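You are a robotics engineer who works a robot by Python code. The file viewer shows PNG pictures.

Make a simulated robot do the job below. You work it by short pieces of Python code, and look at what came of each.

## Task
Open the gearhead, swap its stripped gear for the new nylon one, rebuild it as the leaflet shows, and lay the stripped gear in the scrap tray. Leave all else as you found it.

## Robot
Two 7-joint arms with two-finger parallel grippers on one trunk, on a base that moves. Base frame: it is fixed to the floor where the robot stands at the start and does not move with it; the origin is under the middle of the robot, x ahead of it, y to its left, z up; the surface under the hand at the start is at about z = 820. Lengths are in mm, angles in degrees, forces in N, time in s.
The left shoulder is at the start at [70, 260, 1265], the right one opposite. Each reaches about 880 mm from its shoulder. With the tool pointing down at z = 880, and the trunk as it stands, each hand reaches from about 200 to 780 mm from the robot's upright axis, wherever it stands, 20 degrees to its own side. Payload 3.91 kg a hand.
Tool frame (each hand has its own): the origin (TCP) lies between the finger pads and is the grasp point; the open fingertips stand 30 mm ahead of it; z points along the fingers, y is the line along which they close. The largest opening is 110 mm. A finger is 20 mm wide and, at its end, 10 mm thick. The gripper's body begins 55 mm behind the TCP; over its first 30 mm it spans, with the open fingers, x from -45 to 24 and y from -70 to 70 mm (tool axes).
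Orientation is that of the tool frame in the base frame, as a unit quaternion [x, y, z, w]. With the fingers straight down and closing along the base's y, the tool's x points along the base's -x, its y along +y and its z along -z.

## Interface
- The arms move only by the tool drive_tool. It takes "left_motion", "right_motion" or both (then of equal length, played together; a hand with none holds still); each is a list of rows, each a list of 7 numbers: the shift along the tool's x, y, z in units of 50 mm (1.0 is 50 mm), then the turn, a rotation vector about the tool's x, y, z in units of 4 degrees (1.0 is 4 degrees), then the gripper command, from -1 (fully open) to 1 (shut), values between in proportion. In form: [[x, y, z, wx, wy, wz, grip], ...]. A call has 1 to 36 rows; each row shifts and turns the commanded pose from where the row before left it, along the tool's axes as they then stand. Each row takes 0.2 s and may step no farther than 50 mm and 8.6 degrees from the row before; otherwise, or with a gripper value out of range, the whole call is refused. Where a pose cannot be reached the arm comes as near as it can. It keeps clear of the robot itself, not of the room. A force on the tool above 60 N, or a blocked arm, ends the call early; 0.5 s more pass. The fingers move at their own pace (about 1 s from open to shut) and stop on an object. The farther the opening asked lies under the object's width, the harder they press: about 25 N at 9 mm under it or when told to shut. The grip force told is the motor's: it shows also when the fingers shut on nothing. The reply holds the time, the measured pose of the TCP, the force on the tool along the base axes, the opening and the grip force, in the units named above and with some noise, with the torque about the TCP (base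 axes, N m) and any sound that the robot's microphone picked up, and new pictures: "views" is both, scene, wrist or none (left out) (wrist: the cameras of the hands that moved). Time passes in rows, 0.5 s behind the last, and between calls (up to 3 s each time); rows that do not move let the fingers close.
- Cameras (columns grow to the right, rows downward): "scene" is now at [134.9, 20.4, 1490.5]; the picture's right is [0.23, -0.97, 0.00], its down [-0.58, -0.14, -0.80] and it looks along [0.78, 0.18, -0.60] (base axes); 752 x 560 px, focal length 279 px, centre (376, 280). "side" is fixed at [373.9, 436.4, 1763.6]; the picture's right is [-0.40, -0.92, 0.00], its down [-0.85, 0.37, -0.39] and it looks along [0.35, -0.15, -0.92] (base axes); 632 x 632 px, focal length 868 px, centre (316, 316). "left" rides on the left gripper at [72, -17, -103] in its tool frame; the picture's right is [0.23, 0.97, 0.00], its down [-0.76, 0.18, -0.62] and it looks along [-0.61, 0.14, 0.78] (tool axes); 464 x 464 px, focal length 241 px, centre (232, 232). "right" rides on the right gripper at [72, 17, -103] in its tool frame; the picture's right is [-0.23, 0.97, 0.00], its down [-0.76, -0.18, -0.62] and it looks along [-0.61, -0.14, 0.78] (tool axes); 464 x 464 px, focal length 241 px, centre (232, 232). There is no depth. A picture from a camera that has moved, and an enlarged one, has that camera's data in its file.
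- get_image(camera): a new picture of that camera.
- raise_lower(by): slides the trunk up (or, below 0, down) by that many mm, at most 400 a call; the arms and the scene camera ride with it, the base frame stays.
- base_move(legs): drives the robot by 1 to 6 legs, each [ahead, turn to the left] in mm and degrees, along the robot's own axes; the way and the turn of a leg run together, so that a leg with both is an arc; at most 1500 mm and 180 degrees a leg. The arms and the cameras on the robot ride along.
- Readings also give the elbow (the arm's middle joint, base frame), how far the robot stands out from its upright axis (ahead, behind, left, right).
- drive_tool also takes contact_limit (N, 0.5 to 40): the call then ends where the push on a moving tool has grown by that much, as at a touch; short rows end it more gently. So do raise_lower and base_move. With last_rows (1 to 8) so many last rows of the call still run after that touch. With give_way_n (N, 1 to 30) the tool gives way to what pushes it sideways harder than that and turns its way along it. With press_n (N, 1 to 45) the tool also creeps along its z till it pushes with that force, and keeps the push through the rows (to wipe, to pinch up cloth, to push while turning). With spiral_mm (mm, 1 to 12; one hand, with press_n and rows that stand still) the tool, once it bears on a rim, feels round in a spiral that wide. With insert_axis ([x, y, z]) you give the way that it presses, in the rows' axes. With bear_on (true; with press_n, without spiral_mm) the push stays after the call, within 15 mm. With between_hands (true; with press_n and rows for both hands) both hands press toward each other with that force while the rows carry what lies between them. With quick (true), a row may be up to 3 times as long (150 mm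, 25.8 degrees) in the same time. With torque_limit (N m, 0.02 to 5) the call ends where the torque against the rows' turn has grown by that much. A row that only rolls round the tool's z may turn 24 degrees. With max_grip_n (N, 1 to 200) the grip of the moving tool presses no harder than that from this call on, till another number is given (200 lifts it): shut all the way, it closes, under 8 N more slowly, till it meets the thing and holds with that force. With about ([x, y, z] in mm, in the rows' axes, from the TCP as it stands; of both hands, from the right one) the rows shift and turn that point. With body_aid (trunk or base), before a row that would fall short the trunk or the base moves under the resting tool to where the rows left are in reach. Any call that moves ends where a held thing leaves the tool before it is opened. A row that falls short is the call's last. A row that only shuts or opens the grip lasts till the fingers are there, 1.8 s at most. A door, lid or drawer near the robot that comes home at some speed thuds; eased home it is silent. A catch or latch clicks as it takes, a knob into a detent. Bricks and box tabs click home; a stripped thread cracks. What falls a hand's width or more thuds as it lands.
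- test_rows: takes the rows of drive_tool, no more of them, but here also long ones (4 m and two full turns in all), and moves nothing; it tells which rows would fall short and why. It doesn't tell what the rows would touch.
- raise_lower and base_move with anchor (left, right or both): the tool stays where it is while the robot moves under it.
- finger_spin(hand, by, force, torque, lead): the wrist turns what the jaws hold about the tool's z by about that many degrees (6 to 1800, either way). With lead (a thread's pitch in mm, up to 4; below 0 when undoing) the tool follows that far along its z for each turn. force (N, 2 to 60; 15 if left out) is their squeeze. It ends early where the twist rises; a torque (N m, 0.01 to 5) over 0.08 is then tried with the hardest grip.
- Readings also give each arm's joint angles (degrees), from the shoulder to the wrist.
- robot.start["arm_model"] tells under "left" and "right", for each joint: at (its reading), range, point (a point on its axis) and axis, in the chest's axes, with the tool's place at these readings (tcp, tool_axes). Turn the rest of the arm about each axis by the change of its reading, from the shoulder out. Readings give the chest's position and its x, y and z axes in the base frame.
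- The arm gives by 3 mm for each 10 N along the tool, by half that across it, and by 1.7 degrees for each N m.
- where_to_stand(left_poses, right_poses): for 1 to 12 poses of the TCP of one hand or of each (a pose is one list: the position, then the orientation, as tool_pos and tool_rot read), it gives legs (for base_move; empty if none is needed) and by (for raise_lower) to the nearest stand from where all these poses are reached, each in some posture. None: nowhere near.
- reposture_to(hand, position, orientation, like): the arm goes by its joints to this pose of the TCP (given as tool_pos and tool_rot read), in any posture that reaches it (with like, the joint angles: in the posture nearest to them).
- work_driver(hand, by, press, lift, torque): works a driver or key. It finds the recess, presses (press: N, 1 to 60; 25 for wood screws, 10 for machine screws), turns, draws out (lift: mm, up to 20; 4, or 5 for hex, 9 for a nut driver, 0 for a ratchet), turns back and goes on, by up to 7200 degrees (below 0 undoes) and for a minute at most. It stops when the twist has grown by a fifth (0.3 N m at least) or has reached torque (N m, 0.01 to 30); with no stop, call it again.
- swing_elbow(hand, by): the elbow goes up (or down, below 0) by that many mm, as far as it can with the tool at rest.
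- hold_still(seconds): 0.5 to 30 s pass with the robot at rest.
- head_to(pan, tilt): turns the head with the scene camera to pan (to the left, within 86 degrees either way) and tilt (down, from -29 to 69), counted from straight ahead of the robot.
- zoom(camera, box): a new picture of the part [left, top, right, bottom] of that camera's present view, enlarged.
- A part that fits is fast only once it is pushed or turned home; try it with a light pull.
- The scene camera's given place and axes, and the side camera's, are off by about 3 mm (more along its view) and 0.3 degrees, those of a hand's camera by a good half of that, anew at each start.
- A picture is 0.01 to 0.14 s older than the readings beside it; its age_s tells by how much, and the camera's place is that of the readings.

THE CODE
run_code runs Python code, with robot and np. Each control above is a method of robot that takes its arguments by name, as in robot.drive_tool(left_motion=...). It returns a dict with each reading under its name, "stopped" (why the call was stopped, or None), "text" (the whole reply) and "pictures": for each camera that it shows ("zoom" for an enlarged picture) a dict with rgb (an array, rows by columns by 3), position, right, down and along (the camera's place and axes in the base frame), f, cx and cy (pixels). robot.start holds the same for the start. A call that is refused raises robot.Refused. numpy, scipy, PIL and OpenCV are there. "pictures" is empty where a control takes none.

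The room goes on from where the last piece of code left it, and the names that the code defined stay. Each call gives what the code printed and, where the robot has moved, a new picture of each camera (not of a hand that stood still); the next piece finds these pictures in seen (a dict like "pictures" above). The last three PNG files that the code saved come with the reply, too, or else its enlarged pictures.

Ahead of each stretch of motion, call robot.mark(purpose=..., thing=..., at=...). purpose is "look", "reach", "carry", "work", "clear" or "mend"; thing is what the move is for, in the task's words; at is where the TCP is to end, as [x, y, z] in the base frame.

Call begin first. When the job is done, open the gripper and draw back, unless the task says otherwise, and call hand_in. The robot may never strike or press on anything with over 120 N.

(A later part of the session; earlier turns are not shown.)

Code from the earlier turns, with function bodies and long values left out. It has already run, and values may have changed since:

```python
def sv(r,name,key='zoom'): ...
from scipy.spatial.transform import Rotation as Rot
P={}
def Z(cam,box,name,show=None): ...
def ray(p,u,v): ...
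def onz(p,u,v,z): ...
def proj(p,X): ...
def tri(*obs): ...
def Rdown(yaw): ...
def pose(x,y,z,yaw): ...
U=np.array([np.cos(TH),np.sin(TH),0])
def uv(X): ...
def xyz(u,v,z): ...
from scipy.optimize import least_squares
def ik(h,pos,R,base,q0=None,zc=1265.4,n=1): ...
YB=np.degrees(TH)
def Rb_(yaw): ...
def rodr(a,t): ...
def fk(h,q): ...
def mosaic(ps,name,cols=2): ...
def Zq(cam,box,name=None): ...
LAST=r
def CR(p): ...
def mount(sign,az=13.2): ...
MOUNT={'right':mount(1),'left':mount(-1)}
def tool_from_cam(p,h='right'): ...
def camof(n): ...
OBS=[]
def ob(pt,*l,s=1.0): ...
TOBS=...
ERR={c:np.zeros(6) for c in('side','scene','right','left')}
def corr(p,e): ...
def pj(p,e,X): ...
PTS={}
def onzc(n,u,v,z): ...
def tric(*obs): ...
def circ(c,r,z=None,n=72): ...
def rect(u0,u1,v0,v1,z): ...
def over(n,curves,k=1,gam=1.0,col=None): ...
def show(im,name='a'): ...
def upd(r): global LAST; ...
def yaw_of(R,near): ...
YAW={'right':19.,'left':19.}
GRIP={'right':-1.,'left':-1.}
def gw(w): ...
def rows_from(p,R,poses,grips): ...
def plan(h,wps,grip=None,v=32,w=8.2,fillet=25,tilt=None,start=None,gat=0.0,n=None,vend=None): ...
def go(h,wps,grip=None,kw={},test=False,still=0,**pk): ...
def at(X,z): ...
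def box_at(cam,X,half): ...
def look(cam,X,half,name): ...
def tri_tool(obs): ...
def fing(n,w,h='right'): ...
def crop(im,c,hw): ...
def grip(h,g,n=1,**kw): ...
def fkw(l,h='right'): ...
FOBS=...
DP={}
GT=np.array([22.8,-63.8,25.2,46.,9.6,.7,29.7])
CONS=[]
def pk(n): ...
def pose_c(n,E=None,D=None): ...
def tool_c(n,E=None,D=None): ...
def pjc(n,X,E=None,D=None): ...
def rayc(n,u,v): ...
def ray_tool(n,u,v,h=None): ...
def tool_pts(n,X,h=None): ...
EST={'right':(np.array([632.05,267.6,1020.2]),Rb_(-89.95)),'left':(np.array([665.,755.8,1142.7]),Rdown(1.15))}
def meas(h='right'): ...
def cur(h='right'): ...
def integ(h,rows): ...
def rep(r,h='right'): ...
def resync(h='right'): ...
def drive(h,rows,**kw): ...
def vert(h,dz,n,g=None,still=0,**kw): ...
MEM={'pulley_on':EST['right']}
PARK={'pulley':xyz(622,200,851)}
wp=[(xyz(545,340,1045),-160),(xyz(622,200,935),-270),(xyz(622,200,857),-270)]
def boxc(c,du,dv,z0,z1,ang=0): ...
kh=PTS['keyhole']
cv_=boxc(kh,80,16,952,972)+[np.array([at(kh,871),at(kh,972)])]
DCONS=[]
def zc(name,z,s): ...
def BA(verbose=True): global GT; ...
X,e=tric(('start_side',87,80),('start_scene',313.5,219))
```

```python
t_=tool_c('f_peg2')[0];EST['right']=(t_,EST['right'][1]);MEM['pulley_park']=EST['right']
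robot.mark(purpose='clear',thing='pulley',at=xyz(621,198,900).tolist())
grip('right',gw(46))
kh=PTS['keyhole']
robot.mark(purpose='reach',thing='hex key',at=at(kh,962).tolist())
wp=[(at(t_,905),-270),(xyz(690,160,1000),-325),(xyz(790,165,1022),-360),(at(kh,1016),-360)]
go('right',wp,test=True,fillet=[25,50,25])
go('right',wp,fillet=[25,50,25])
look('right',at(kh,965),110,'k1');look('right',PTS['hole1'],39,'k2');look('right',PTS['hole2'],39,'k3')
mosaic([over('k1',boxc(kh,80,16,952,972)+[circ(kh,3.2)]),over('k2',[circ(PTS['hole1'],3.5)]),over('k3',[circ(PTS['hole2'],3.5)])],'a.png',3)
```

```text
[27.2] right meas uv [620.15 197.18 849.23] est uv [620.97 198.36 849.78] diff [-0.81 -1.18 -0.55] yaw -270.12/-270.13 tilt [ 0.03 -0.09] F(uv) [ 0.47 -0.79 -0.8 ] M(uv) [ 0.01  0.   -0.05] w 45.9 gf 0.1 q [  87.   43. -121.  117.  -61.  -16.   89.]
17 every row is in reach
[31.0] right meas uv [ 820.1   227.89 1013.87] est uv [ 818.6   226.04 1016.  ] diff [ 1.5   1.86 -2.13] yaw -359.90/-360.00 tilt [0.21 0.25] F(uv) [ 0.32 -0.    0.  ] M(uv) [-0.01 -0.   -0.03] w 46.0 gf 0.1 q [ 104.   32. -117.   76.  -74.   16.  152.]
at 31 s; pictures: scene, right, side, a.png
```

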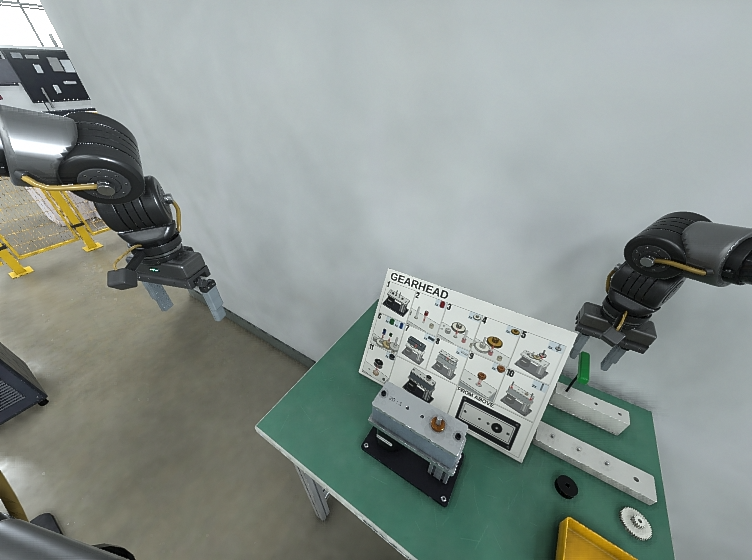

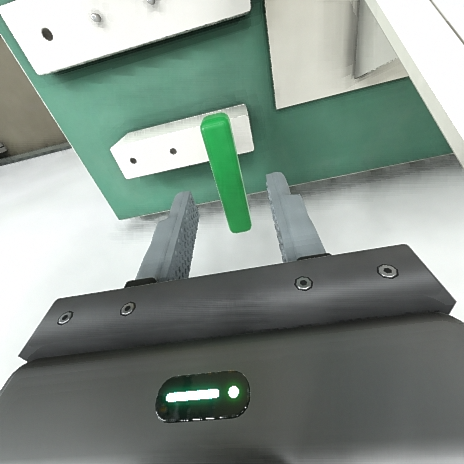

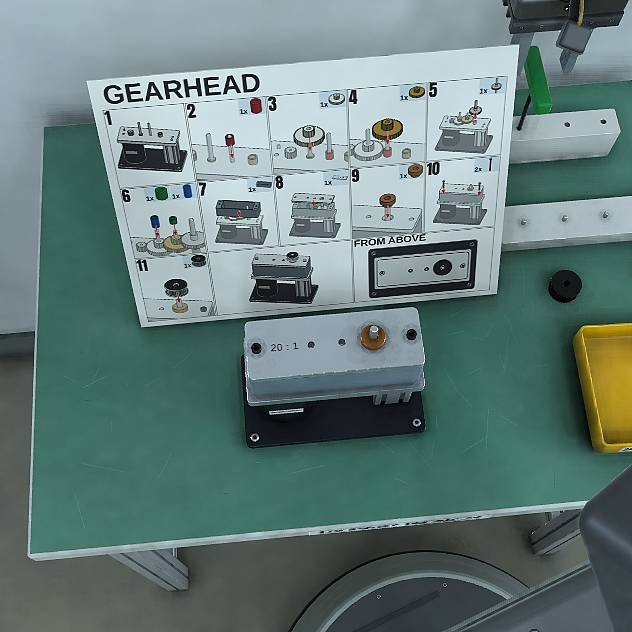

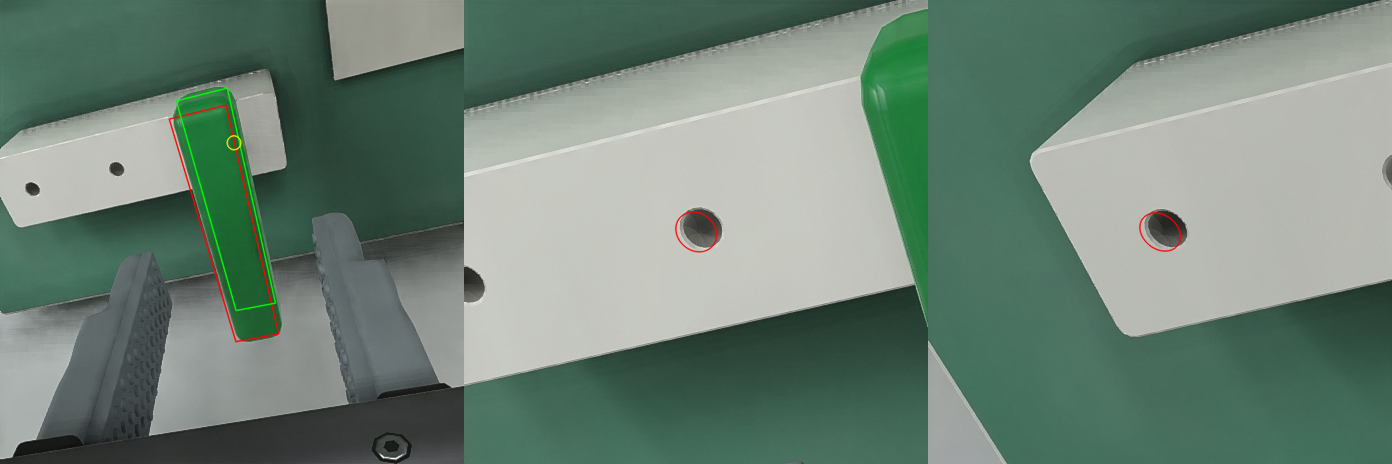

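```python
from scipy.ndimage import map_coordinates,gaussian_filter
def fitc(n,c,r,srch=10,fix_r=False,arc=None,pol=0,it=3,N=72):
    """fit a level circle at height c[2]; arc=(a0,a1) in picture degrees (0 right, 90 down). returns centre, radius, rms"""
    im=gaussian_filter(np.sqrt(P[n]['rgb'].astype(float)),(0.8,0.8,0));c=np.array(c,float)
    for k in range(it):
        q=pjc(n,circ(c,r,n=N+1))[:-1];qc=pjc(n,c);tg=np.roll(q,-1,0)-np.roll(q,1,0);nr=np.c_[tg[:,1],-tg[:,0]];nr/=np.linalg.norm(nr,axis=1)[:,None]
        nr*=np.sign(((q-qc)*nr).sum(1))[:,None]
        ok=np.ones(N,bool)
        if arc is not None:
            an=np.degrees(np.arctan2(*(q-qc)[:,::-1].T));ok=np.zeros(N,bool)
            for a0,a1 in (arc if isinstance(arc,list) else [arc]): ok|=((an-a0)%360)<=((a1-a0)%360)
        s=np.arange(-srch,srch+.01,.25);xy=q[:,None]+s[None,:,None]*nr[:,None]-.5
        pr=np.stack([map_coordinates(im[...,ch],[xy[...,1],xy[...,0]],order=1,mode='nearest') for ch in range(3)],-1)
        g=np.gradient(pr,axis=1);g=np.linalg.norm(g,axis=-1) if pol==0 else np.maximum(pol*g.sum(-1),0)
        g=g*np.exp(-(s/srch)**2*.7);j=g.argmax(1);e=q+s[j][:,None]*nr
        W=np.array([onzc(n,*a,c[2]) for a in e[ok]])
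        f=lambda x: np.linalg.norm(W[:,:2]-x[:2],axis=1)-(r if fix_r else x[2])
        so=least_squares(f,[c[0],c[1],r],loss='cauchy',f_scale=.12);c[:2]=so.x[:2];r=r if fix_r else so.x[2];srch=max(3,srch*.55)
    return c,r,float(np.median(np.abs(so.fun)))
def obc(pt,n,r,s=0.7,c=None,**k):
    c,r,e=fitc(n,PTS[pt] if c is None else c,r,**k);q=pjc(n,c);ob(pt,(n,*q),s=s);print(pt,n,'uv',uv(c),'r %.2f e %.2f'%(r,e));return circ(c,r)
def pnp(n,obs,prior=None,ps=.6):
    """obs [(X,pic,u,v)], all pictures from one pose; sets DP"""
    k=pk(n)
    def f(d):
        D={k:d};r=list(d/[.7,.7,.7,.07,.07,.07])
        for X,m,u,v in obs: r+=list((pjc(m,X,None,D)-[u,v])/.8)
        if prior is not None: r+=list((tool_c(n,None,D)[0]-prior)/ps)
        return r
    s=least_squares(f,np.zeros(6),loss='soft_l1',f_scale=2);DP[k]=s.x;print('pnp d',s.x,'res',s.fun[6:6+2*len(obs)].round(1),'tool uv',uv(tool_c(n)[0]));return tool_c(n)
look('right',at(kh,965),80,'k4');look('right',PTS['hole1'],39,'k5');look('right',PTS['hole2'],39,'k6');look('right',PTS['shafthole'],39,'k7');look('right',PTS['peg3'],39,'k8')
for n in('k1','k4'):
    t,R=tool_from_cam(P[n]);R=Rot.from_matrix(R);print(n,uv(t),np.degrees((R*Rb_(0).inv()).as_rotvec()))
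a=obc('hole1','k5',3.5);b=obc('hole2','k6',3.5);c=obc('shafthole','k7',4.5)
mosaic([over('k5',[a]),over('k6',[b]),over('k7',[c]),over('k8',[PTS['peg3']])],'a.png',2)
```

```text
k1 [ 820.31  227.65 1013.74] [0.25 0.27 0.1 ]
k4 [ 820.31  227.65 1013.74] [0.25 0.27 0.1 ]
hole1 k5 uv [818.11 167.28 871.55] r 3.35 e 0.03
hole2 k6 uv [818.1  122.42 871.55] r 3.33 e 0.01
shafthole k7 uv [703.07  86.86 841.19] r 4.76 e 0.06
at 31 s; pictures: a.png
```

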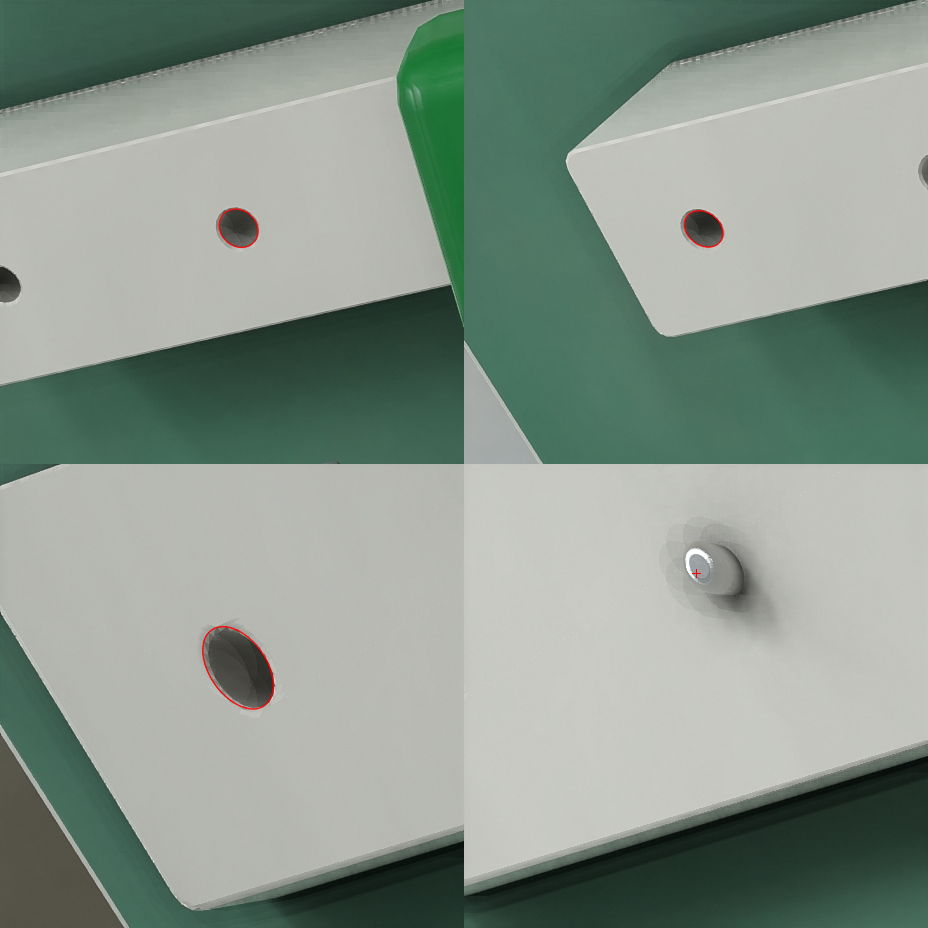

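```python
ob('peg3',('k8',699.5-464,568-464))
DCONS.append(('k5',np.array(P['k5']['read']['right_tool_pos']),np.array([.7,.7,.7])))
CONS.append(lambda X:[(X['hole1']-X['hole2'])@U/.1,(X['keyhole']-X['hole2'])@U/.1,(X['peg1']-X['shafthole'])@U/.15,(X['peg2']-X['shafthole'])@U/.15,(X['peg3']-X['shafthole'])@U/.15])
BA();t_,R_=tool_c('k5');print(uv(t_))
kh=PTS['keyhole']
show(over('k4',boxc(kh,80,16,955,969)+boxc(kh,74,10,972,972),2))
```

```text
right [ 0.08 -2.1  -3.72 -0.01  0.26 -0.14] tool [ 23.14 -63.59  25.19  45.9    9.6    0.7   29.68]
boltL uv [473.47 576.93 829.03] +- [0.46 0.48 0.86]
boltR uv [473.61 396.79 829.03] +- [0.4  0.39 0.86]
hole1 uv [818.74 166.96 870.81] +- [0.54 0.53 0.92]
hole2 uv [818.74 121.91 870.81] +- [0.52 0.61 0.92]
keyhole uv [818.75 226.93 870.81] +- [0.56 0.56 0.92]
newgear uv [628.87  86.03 839.25] +- [0.67 0.66 1.13]
peg1 uv [703.6  236.87 848.57] +- [0.49 0.51 0.69]
peg2 uv [703.63 186.85 848.57] +- [0.49 0.44 0.69]
peg3 uv [703.7  136.72 848.57] +- [0.44 0.48 0.69]
pin1 uv [518.64 509.35 980.84] +- [0.32 0.34 0.7 ]
pin2 uv [518.67 479.35 980.84] +- [0.31 0.33 0.7 ]
scrL uv [518.46 561.88 986.99] +- [0.38 0.4  0.66]
scrR uv [518.63 411.83 987.  ] +- [0.31 0.33 0.65]
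shaft uv [ 518.71  449.25 1006.91] +- [0.31 0.33 0.66]
shafthole uv [703.57  86.64 841.13] +- [0.47 0.54 0.75]
  res ('pin2', 'e6') [0.6  2.29]
[ 820.42  227.62 1013.95]
at 31 s; pictures: a.png
```

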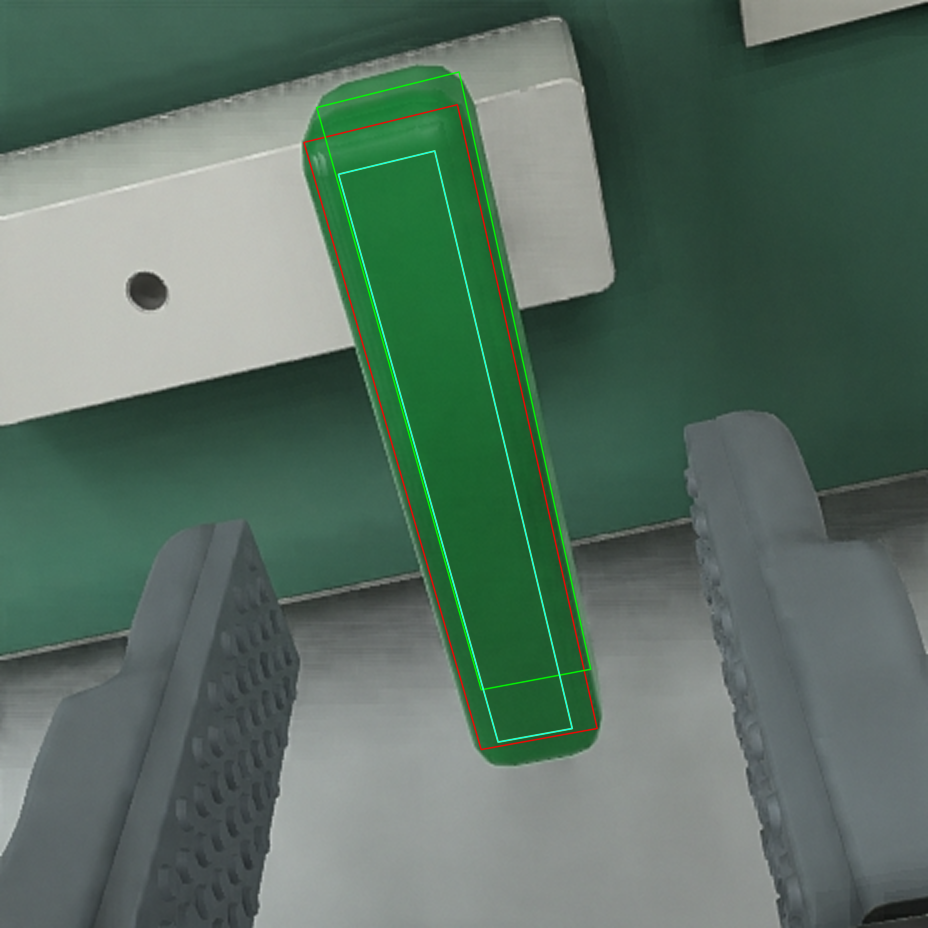

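```python
EST['right']=(t_,meas()[1])
KEY=xyz(818.7,227.3,962)
go('right',[(KEY,-360)],v=16,grip=gw(34))
grip('right',1.0);MEM['key']=EST['right'];MEM['key_meas']=meas()
look('right',at(kh,940),110,'k9');look('side',at(kh,930),70,'k10');look('scene',at(kh,930),63,'k11')
show(P['k9']['rgb'],'a');show(P['k10']['rgb'],'b');show(P['k11']['rgb'],'c')
```

```text
[32.5] right meas uv [818.17 226.51 963.19] est uv [818.7 227.3 962. ] diff [-0.53 -0.79  1.19] yaw -359.90/-360.00 tilt [-0.31  0.21] F(uv) [ 1.46  0.05 -0.1 ] M(uv) [-0.01 -0.03  0.02] w 34.5 gf 0.2 q [  98.   32. -117.   75.  -70.   12.  152.]
[33.2] right meas uv [817.78 226.91 963.28] est uv [818.7 227.3 962. ] diff [-0.92 -0.39  1.28] yaw -359.91/-360.00 tilt [-0.43  0.19] F(uv) [ 0.79 -0.48  0.7 ] M(uv) [-0.05 -0.03 -0.01] w 17.7 gf 25.0 q [  98.   32. -117.   75.  -70.   13.  152.]
at 33 s; pictures: scene, right, side, a.png, b.png, c.png
```

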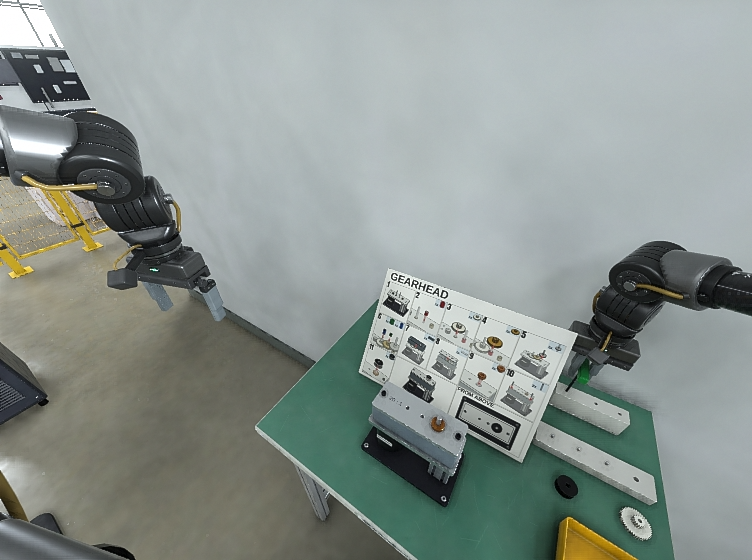

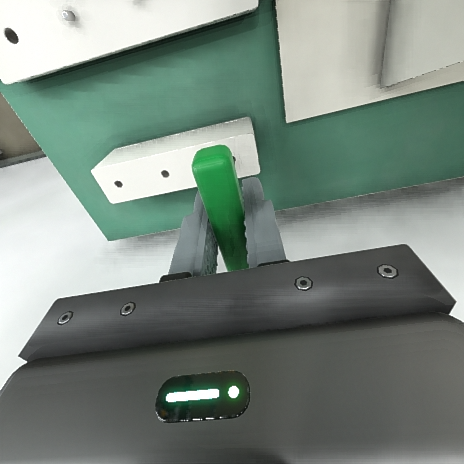

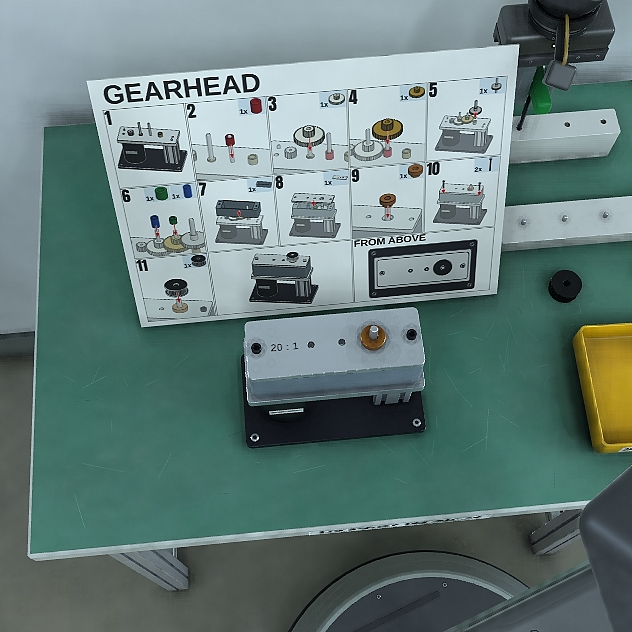

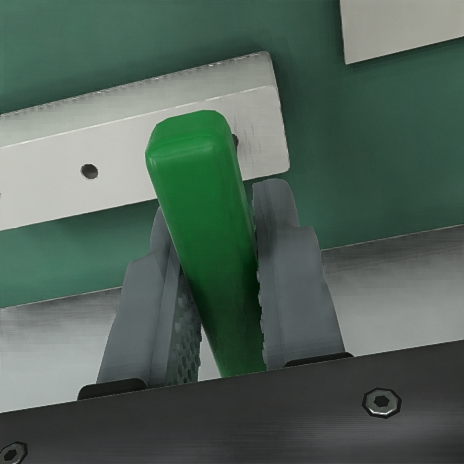

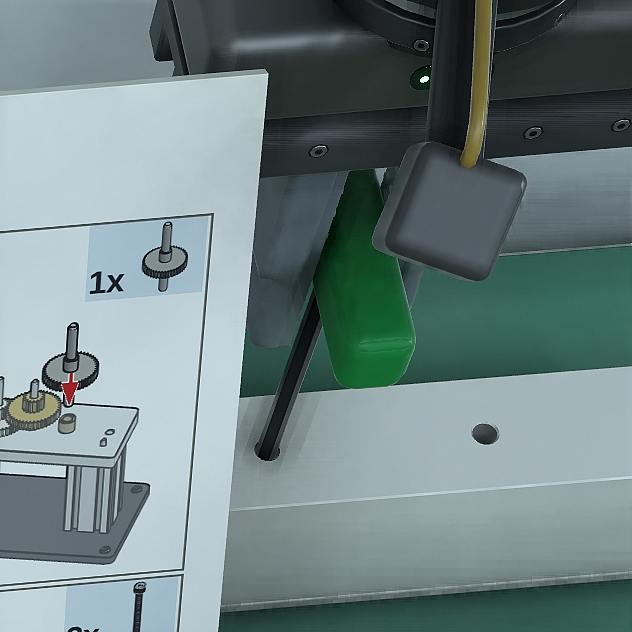

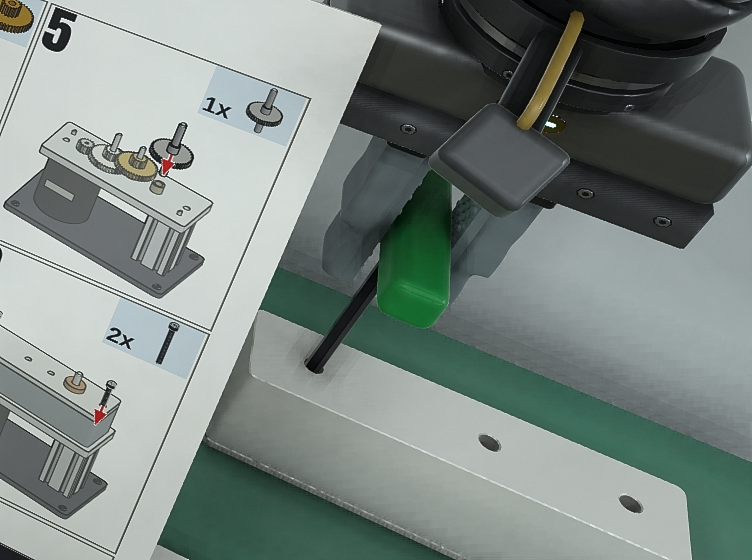

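```python
pm,Rm=meas();EST['right']=((EST['right'][0]+pm)/2,Rm);MEM['key']=EST['right']
p0=EST['right'][0]
robot.mark(purpose='carry',thing='hex key',at=at(PTS['scrR'],1135).tolist())
vert('right',56,7,contact_limit=12)
if not LAST['stopped']:
    wp=[(xyz(770,170,1100),-355),(xyz(570,290,1160),-280),(at(PTS['scrR'],1145),-240)]
    go('right',wp,test=True,fillet=60)
    go('right',wp,fillet=60,still=3)
    look('side',at(PTS['scrR'],1030),75,'k12');look('scene',at(PTS['scrR'],1030),75,'k13')
    show(P['k12']['rgb'],'b');show(P['k13']['rgb'],'c')
```

```text
[35.9] right meas uv [ 818.21  227.   1019.43] est uv [ 818.24  227.1  1018.64] diff [-0.03 -0.1   0.78] yaw -359.89/-359.91 tilt [-0.08 -0.24] F(uv) [-0.25  0.76  0.8 ] M(uv) [-0.02  0.03 -0.03] w 17.7 gf 25.0 q [ 105.   33. -117.   77.  -74.   16.  153.]
19 every row is in reach
[40.3] right meas uv [ 518.17  411.69 1145.59] est uv [ 518.63  411.83 1145.  ] diff [-0.46 -0.15  0.59] yaw -240.19/-240.00 tilt [ 0.33 -0.15] F(uv) [-0.06  0.51 -1.2 ] M(uv) [ 0.   -0.01 -0.01] w 17.7 gf 24.9 q [ 128.   10. -105.  125.  -62.   26.  106.]
at 40 s; pictures: scene, right, side, b.png, c.png
```

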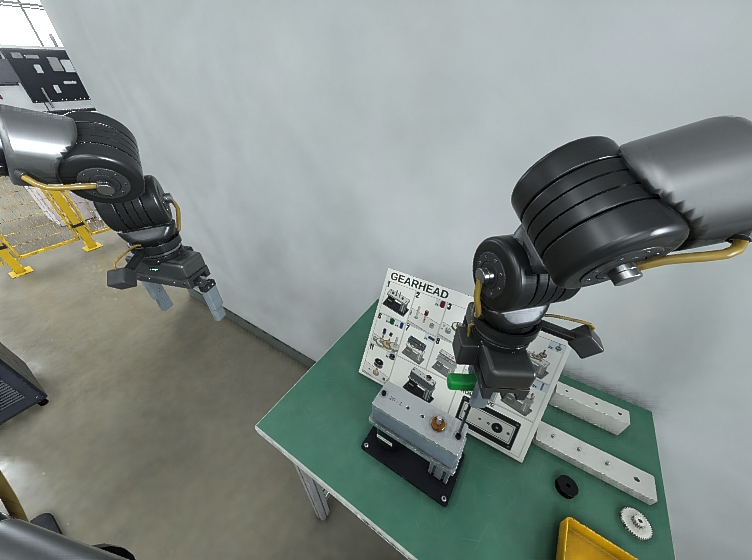

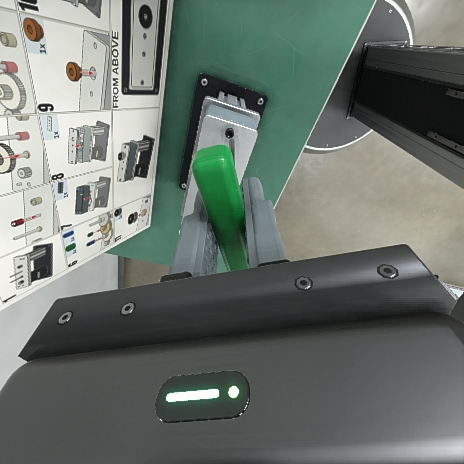

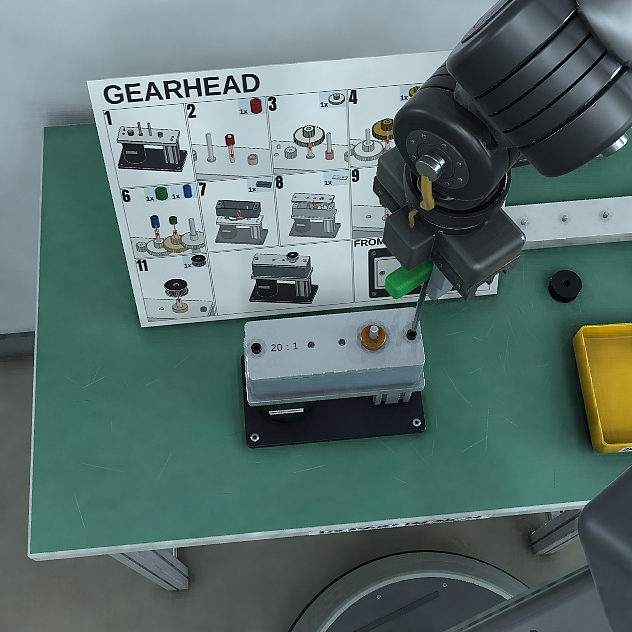

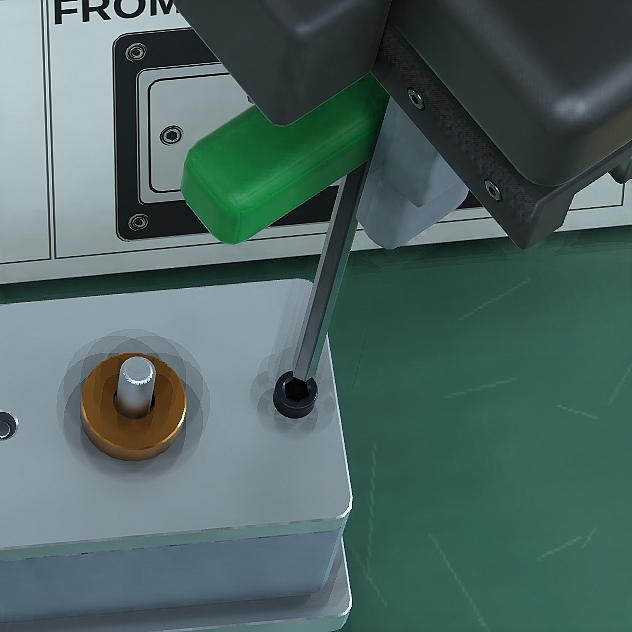

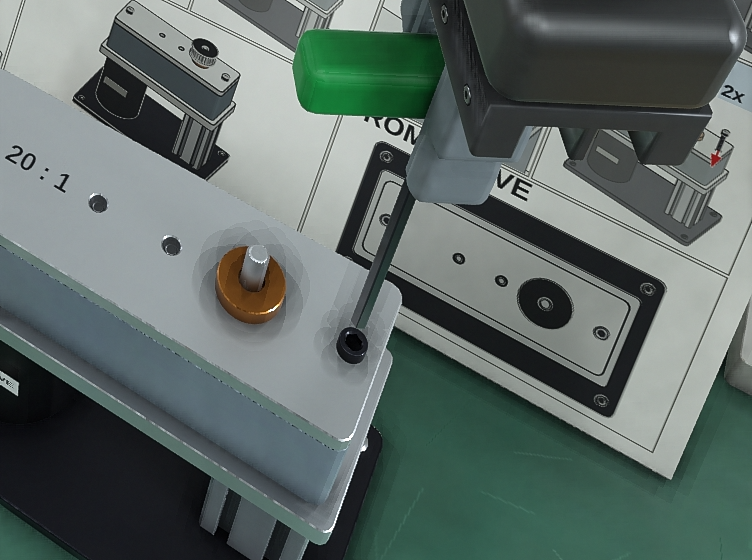

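```python
X=at(PTS['scrR'],997)
look('side',X,52,'k14');look('scene',X,62,'k15');look('right',X,39,'k16')
def cz(n,X,hw,k=3,cv=[],gam=.6):
    return crop(over(n,cv,k,gam),pjc(n,X)*k,hw*k),(pjc(n,X)*k).astype(int)/k-hw
def multi(lst,X,hw=70,k=4,cv=[],gam=.6,name='a',cols=None):
    ims=[];global OFF;OFF=[]
    for n in lst:
        im,o=cz(n,X,hw,k,cv,gam);ims.append(im);OFF.append((n,o,k,2*hw*k))
    mosaic(ims,name+'.png',cols or len(ims))
def px(i,u,v):
    n,o,k,W=OFF[i];return (n,o[0]+(u%W)/k,o[1]+(v%W)/k)
multi(['k14','k15','k16'],X,60,4,[PTS['scrR']])
```

```text
at 40 s; pictures: a.png
```

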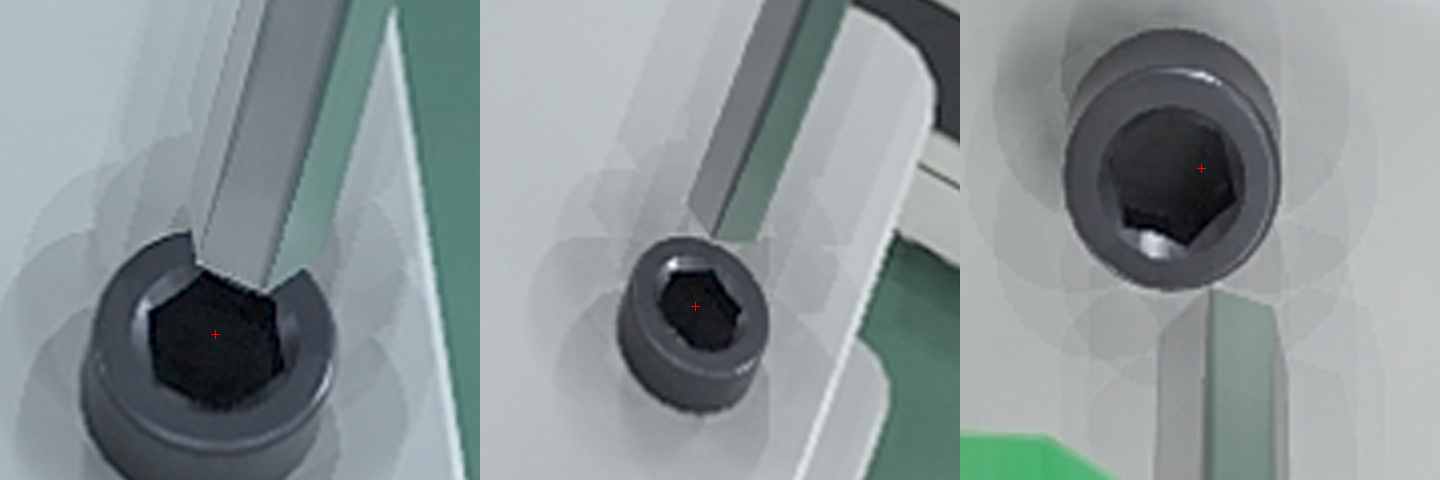

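```python
S=PTS['scrR']
pnp('k15',[(S,*px(1,699,310))]);t_,R_=pnp('k16',[(S,*px(2,1172,178))],prior=EST['right'][0])
tip,e=tric(px(0,260,232),px(1,730,205),px(2,1223,352));print(uv(tip),e,'rel screw',uv(tip-S))
TIP=R_.T@(tip-t_);print('tip in tool',TIP, np.degrees((Rot.from_matrix(R_)*Rb_(-240).inv()).as_rotvec()))
```

```text
Traceback (most recent call last):
  File "code39", line 3, in <module>
    pnp('k15',[(S,*px(1,699,310))]);t_,R_=pnp('k16',[(S,*px(2,1172,178))],prior=EST['right'][0])
    ~~~^^^^^^^^^^^^^^^^^^^^^^^^^^^^
  File "code34", line 31, in pnp
    s=least_squares(f,np.zeros(6),loss='soft_l1',f_scale=2);DP[k]=s.x;print('pnp d',s.x,'res',s.fun[6:6+2*len(obs)].round(1),'tool uv',uv(tool_c(n)[0]));return tool_c(n)
                                                                                                                                          ~~~~~~^^^
  File "code28", line 17, in tool_c
    _,_,o,R=pose_c(n,E,D);mp,mR=MOUNT[camof(n)];Rt=R@mR.T;return o-Rt@mp,Rt
                                ~~~~~^^^^^^^^^^
KeyError: 'scene'
at 40 s; pictures: none, as the robot has not moved
```

```python
MOUNT['scene']=(np.zeros(3),np.eye(3))
pnp('k15',[(S,*px(1,699,310))]);t_,R_=pnp('k16',[(S,*px(2,1172,178))],prior=EST['right'][0])
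tip,e=tric(px(0,260,232),px(1,730,205),px(2,1223,352));print(uv(tip),e,'rel screw',uv(tip-S))
TIP=R_.T@(tip-t_);print('tip in tool',TIP, np.degrees((Rot.from_matrix(R_)*Rb_(-240).inv()).as_rotvec()))
```

```text
pnp d [ 0.07  0.12  0.02  0.01 -0.01  0.01] res [-0. -0.] tool uv [ 255.16  412.05 1490.62]
pnp d [-0.86 -0.01 -0.79 -0.03  0.08  0.01] res [ 0.6 -0.2] tool uv [ 517.53  410.96 1145.36]
[ 516.02  412.41 1006.04] [0.57, 0.42, 0.18] rel screw [-2.61  0.57 19.04]
tip in tool [ -1.19   0.83 139.33] [ 0.35 -0.02 -0.22]
at 40 s; pictures: none, as the robot has not moved
```

```python
R_m=Rot.concatenate([Rot.from_matrix(R_),meas()[1]]).mean()
EST['right']=(tip-R_m.apply(TIP),R_m)
def tip_to(X,yaw): return X-Rb_(yaw).apply(TIP)
robot.mark(purpose='work',thing='right screw',at=tip_to(S,-240).tolist())
go('right',[(tip_to(S+[0,0,5.5],-240),-240)],v=8,still=2)
X=at(S,990)
look('side',X,52,'k17');look('scene',X,62,'k18');look('right',X,39,'k19')
multi(['k17','k18','k19'],X,60,4,[S,S+[0,0,5.5]])
```

```text
[41.6] right meas uv [ 521.09  411.19 1132.71] est uv [ 519.94  411.21 1131.83] diff [ 1.14 -0.02  0.88] yaw -239.78/-240.00 tilt [-0.22 -0.1 ] F(uv) [ 0.13  0.25 -0.3 ] M(uv) [-0.04  0.02 -0.01] w 17.7 gf 24.8 q [ 126.   10. -106.  125.  -62.   24.  105.]
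at 42 s; pictures: scene, right, side, a.png
```

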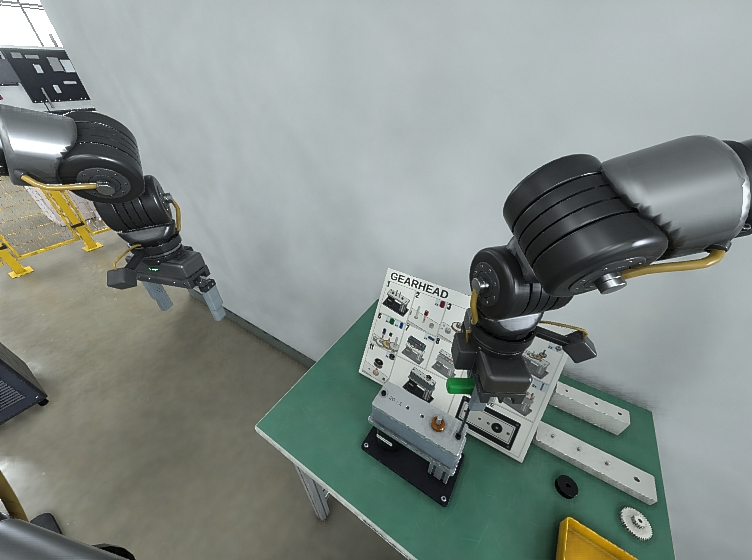

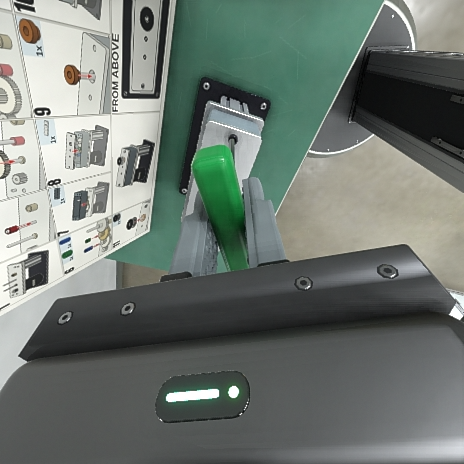

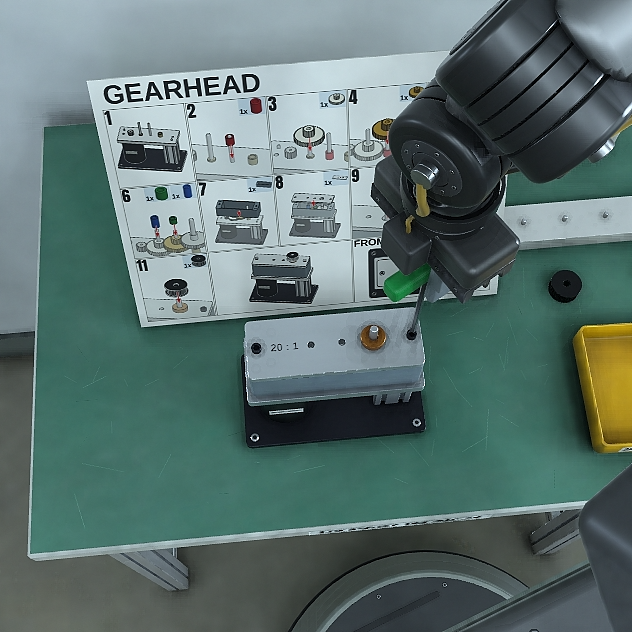

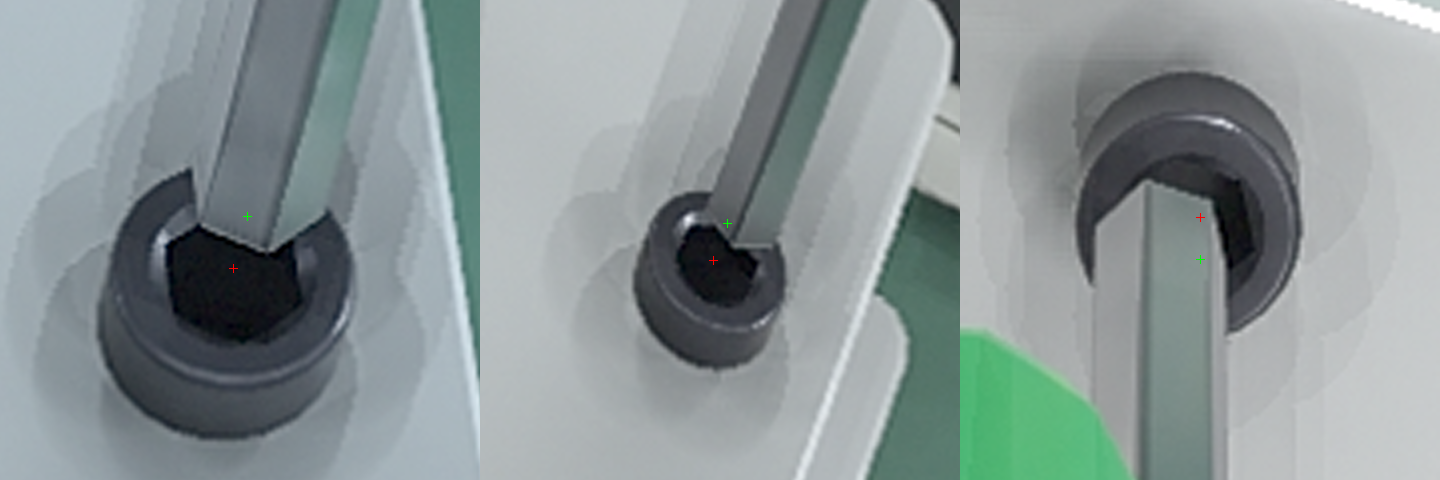

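```python
r=upd(robot.work_driver(hand='right',by=-360,press=10,lift=5,torque=4));resync();rep(r)
look('side',X,52,'k20');look('scene',X,62,'k21');look('right',X,39,'k22')
multi(['k20','k21','k22'],X,60,4,[S,S+[0,0,1]])
```

```text
[81.1] right meas uv [ 520.05  412.38 1128.68] est uv [ 520.05  412.38 1128.68] diff [0. 0. 0.] yaw -404.98/-404.98 tilt [-0.02  0.66] F(uv) [-0.16 -0.16 -0.7 ] M(uv) [0.01 0.   0.  ] w 17.7 gf 24.9 q [120.  11. -99. 124. -70.  23. -91.]
   >> None ['turned: -359.0']
at 81 s; pictures: scene, right, side, a.png
```

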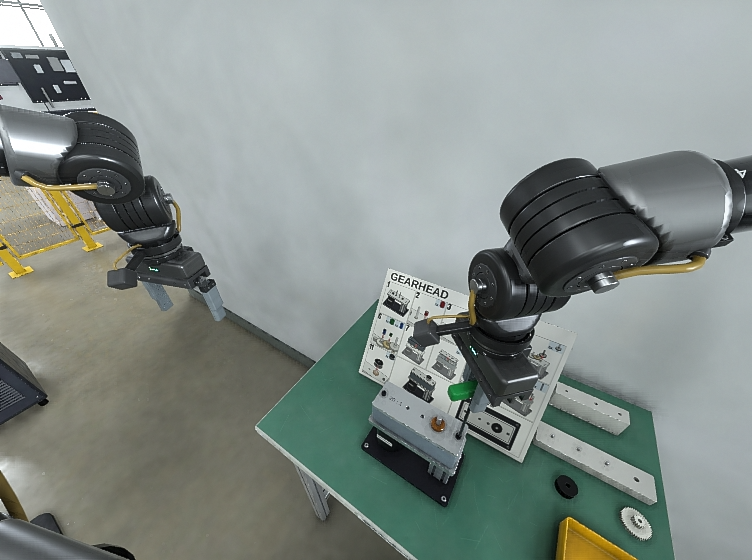

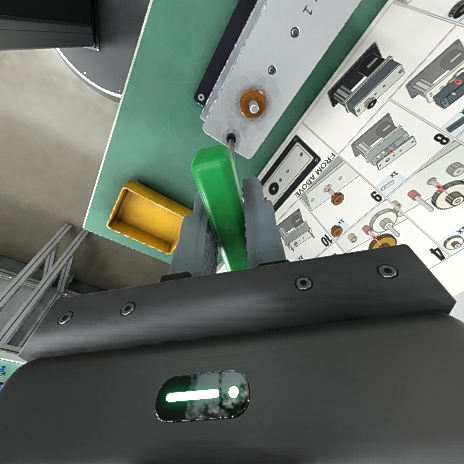

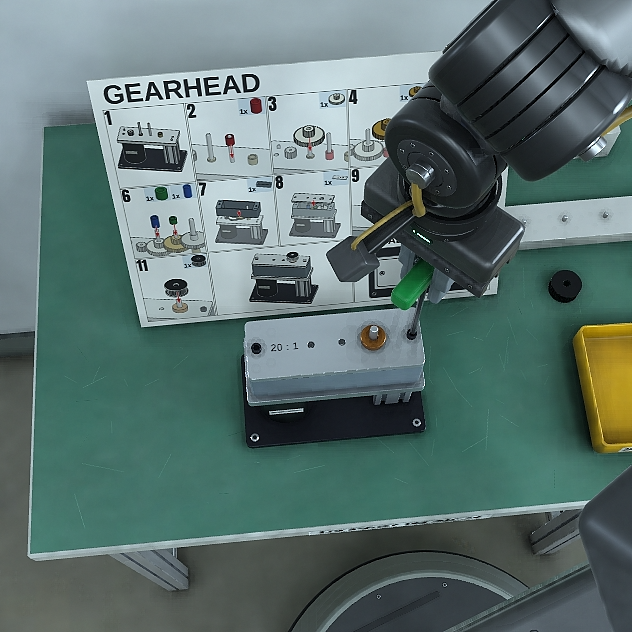

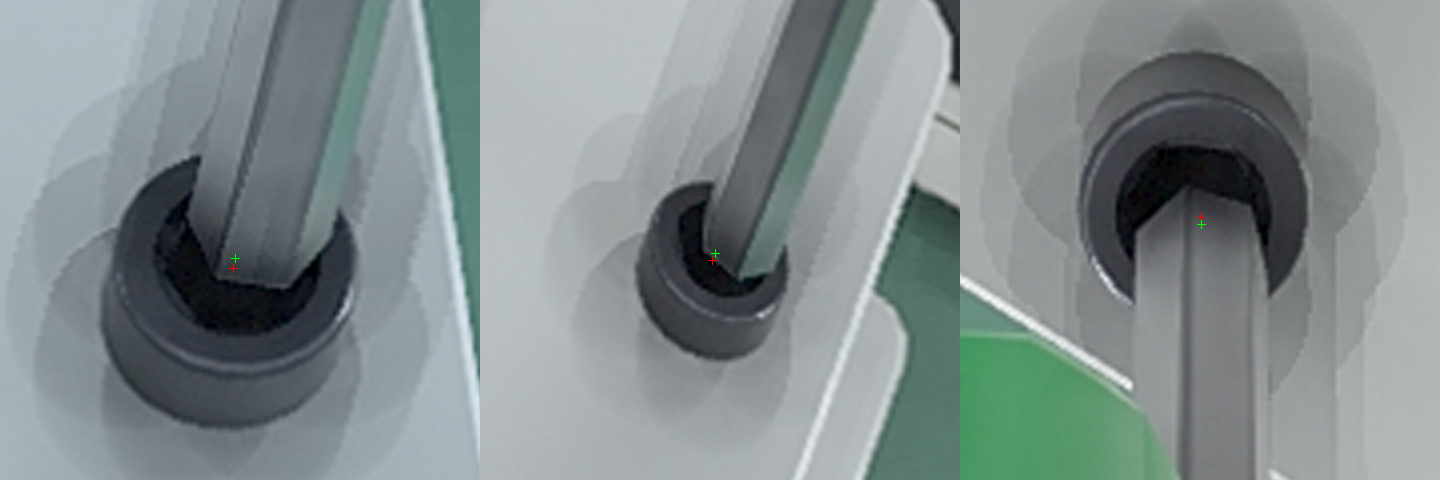

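```python
def resync(h='right'):
    EST[h]=meas(h)
    if h=='right': YAW[h]=yaw_of(EST[h][1],-LAST['right_joint angles'][6]-165)
resync();print(YAW)
SL=PTS['scrL'];p0=EST['right'][0]
robot.mark(purpose='work',thing='left screw',at=tip_to(SL,-240).tolist())
wp=[(at(p0,1162),-65),(at(SL,1162),-225),(tip_to(SL+[0,0,8],-240),-240)]
go('right',wp,test=True,fillet=12)
go('right',wp,fillet=12,still=3)
X=at(SL,992)
look('side',X,52,'k23');look('scene',X,62,'k24');look('right',X,39,'k25')
multi(['k23','k24','k25'],X,60,4,[SL,SL+[0,0,8]])
```

```text
{'right': np.float64(-44.98034605491756), 'left': 19.0}
26 every row is in reach
[87.0] right meas uv [ 521.02  561.99 1133.77] est uv [ 519.77  561.26 1134.32] diff [ 1.25  0.72 -0.55] yaw -240.39/-240.00 tilt [-0.06 -0.18] F(uv) [ 0.67  0.22 -1.1 ] M(uv) [-0.02 -0.01  0.03] w 17.7 gf 25.2 q [ 121.  -10. -103.   93.  -70.   29.   94.]
at 87 s; pictures: scene, right, side, a.png
```

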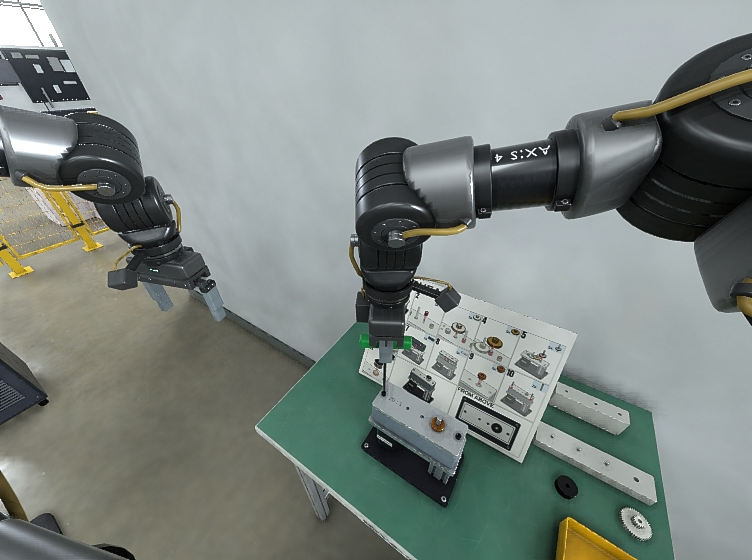

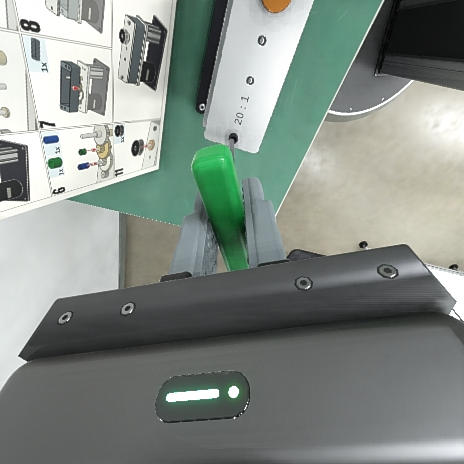

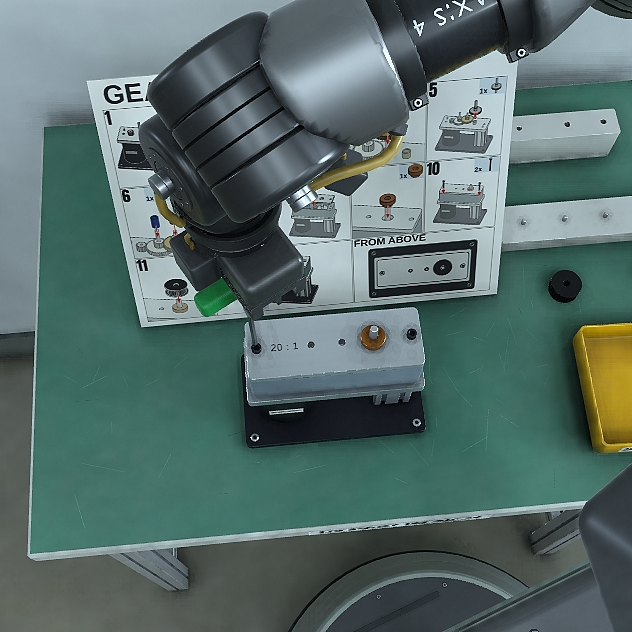

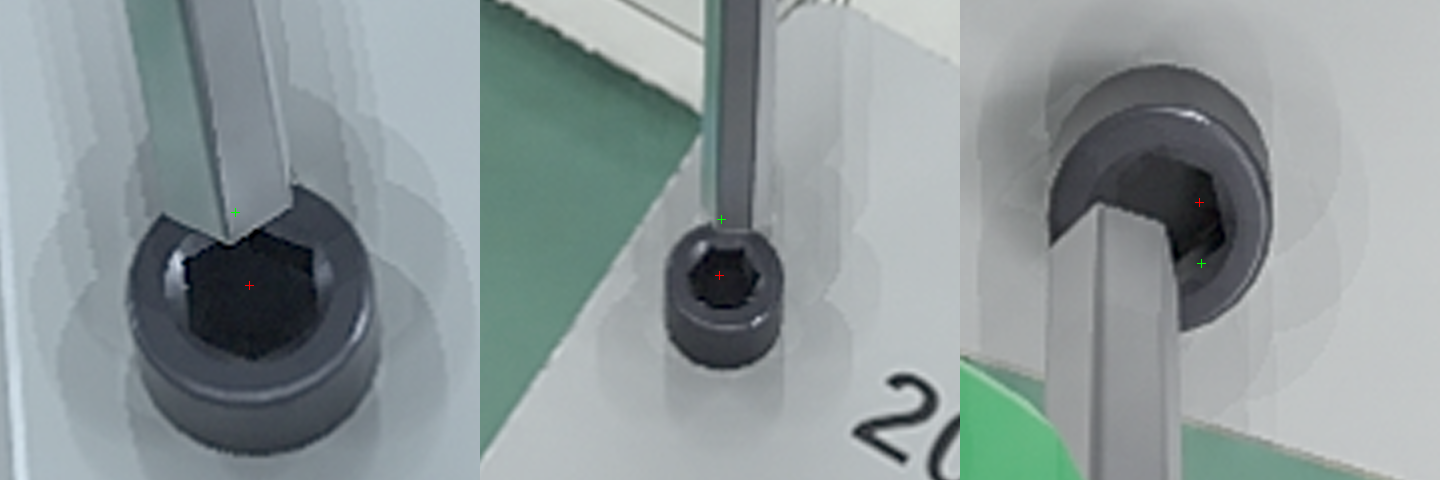

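```python
pnp('k24',[(SL,*px(1,724,277))]);t_,R_=pnp('k25',[(SL,*px(2,1161,217))],prior=meas()[0])
tip,e=tric(px(0,224,178),px(1,737,207),px(2,1114,268));print(uv(tip),e,'rel screw',uv(tip-SL), 'tip in tool',R_.T@(tip-t_))
d=SL+[0,0,5]-tip;print(uv(d))
def nudge(h,d,n=2,still=1,g=None,dyaw=0,**kw):
    g=GRIP[h] if g is None else g;p,R=EST[h]
    poses=[(p+np.array(d)*(i+1)/n,Rot.from_euler('z',dyaw*(i+1)/n,degrees=True)*R) for i in range(n)]
    r=drive(h,rows_from(p,R,poses,[g]*n)+[[0,0,0,0,0,0,g]]*still,**kw)
    if not r['stopped']: YAW[h]+=dyaw
    rep(r,h);return r
if np.linalg.norm(d[:2])<3.5 and abs(d[2])<6:
    nudge('right',d)
    r=upd(robot.work_driver(hand='right',by=-270,press=10,lift=5,torque=4));resync();rep(r)
    look('side',X,52,'k26');look('scene',X,62,'k27');look('right',X,39,'k28')
    multi(['k26','k27','k28'],X,60,4,[SL,SL+[0,0,1]])
```

```text
pnp d [ 0.01  0.17  0.02  0.02 -0.    0.01] res [-0.1 -0. ] tool uv [ 255.49  412.1  1492.02]
pnp d [-1.34 -0.38 -0.07 -0.03  0.06  0.01] res [ 0.4 -0.2] tool uv [ 520.77  561.54 1133.63]
[520.45 562.22 994.01] [0.12, 0.22, 0.16] rel screw [1.99 0.34 7.02] tip in tool [ -1.04   0.32 139.62]
[-1.99 -0.34 -2.02]
[87.7] right meas uv [ 518.81  561.44 1132.87] est uv [ 517.79  560.92 1132.3 ] diff [1.02 0.52 0.58] yaw -240.29/-240.00 tilt [-0.05 -0.22] F(uv) [-0.1  -0.66 -0.4 ] M(uv) [ 0.03 -0.02  0.02] w 17.7 gf 24.9 q [ 120.  -10. -103.   93.  -70.   29.   95.]
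[117.2] right meas uv [ 518.64  561.18 1124.95] est uv [ 518.64  561.18 1124.95] diff [0. 0. 0.] yaw -150.57/-150.57 tilt [ 0.46 -0.74] F(uv) [-0.13 -0.25 -0.1 ] M(uv) [-0.04  0.01  0.  ] w 17.7 gf 25.5 q [ 129.  -13. -115.   97.  -50.   33.   13.]
   >> None ['turned: -269.0']
at 117 s; pictures: scene, right, side, a.png
```

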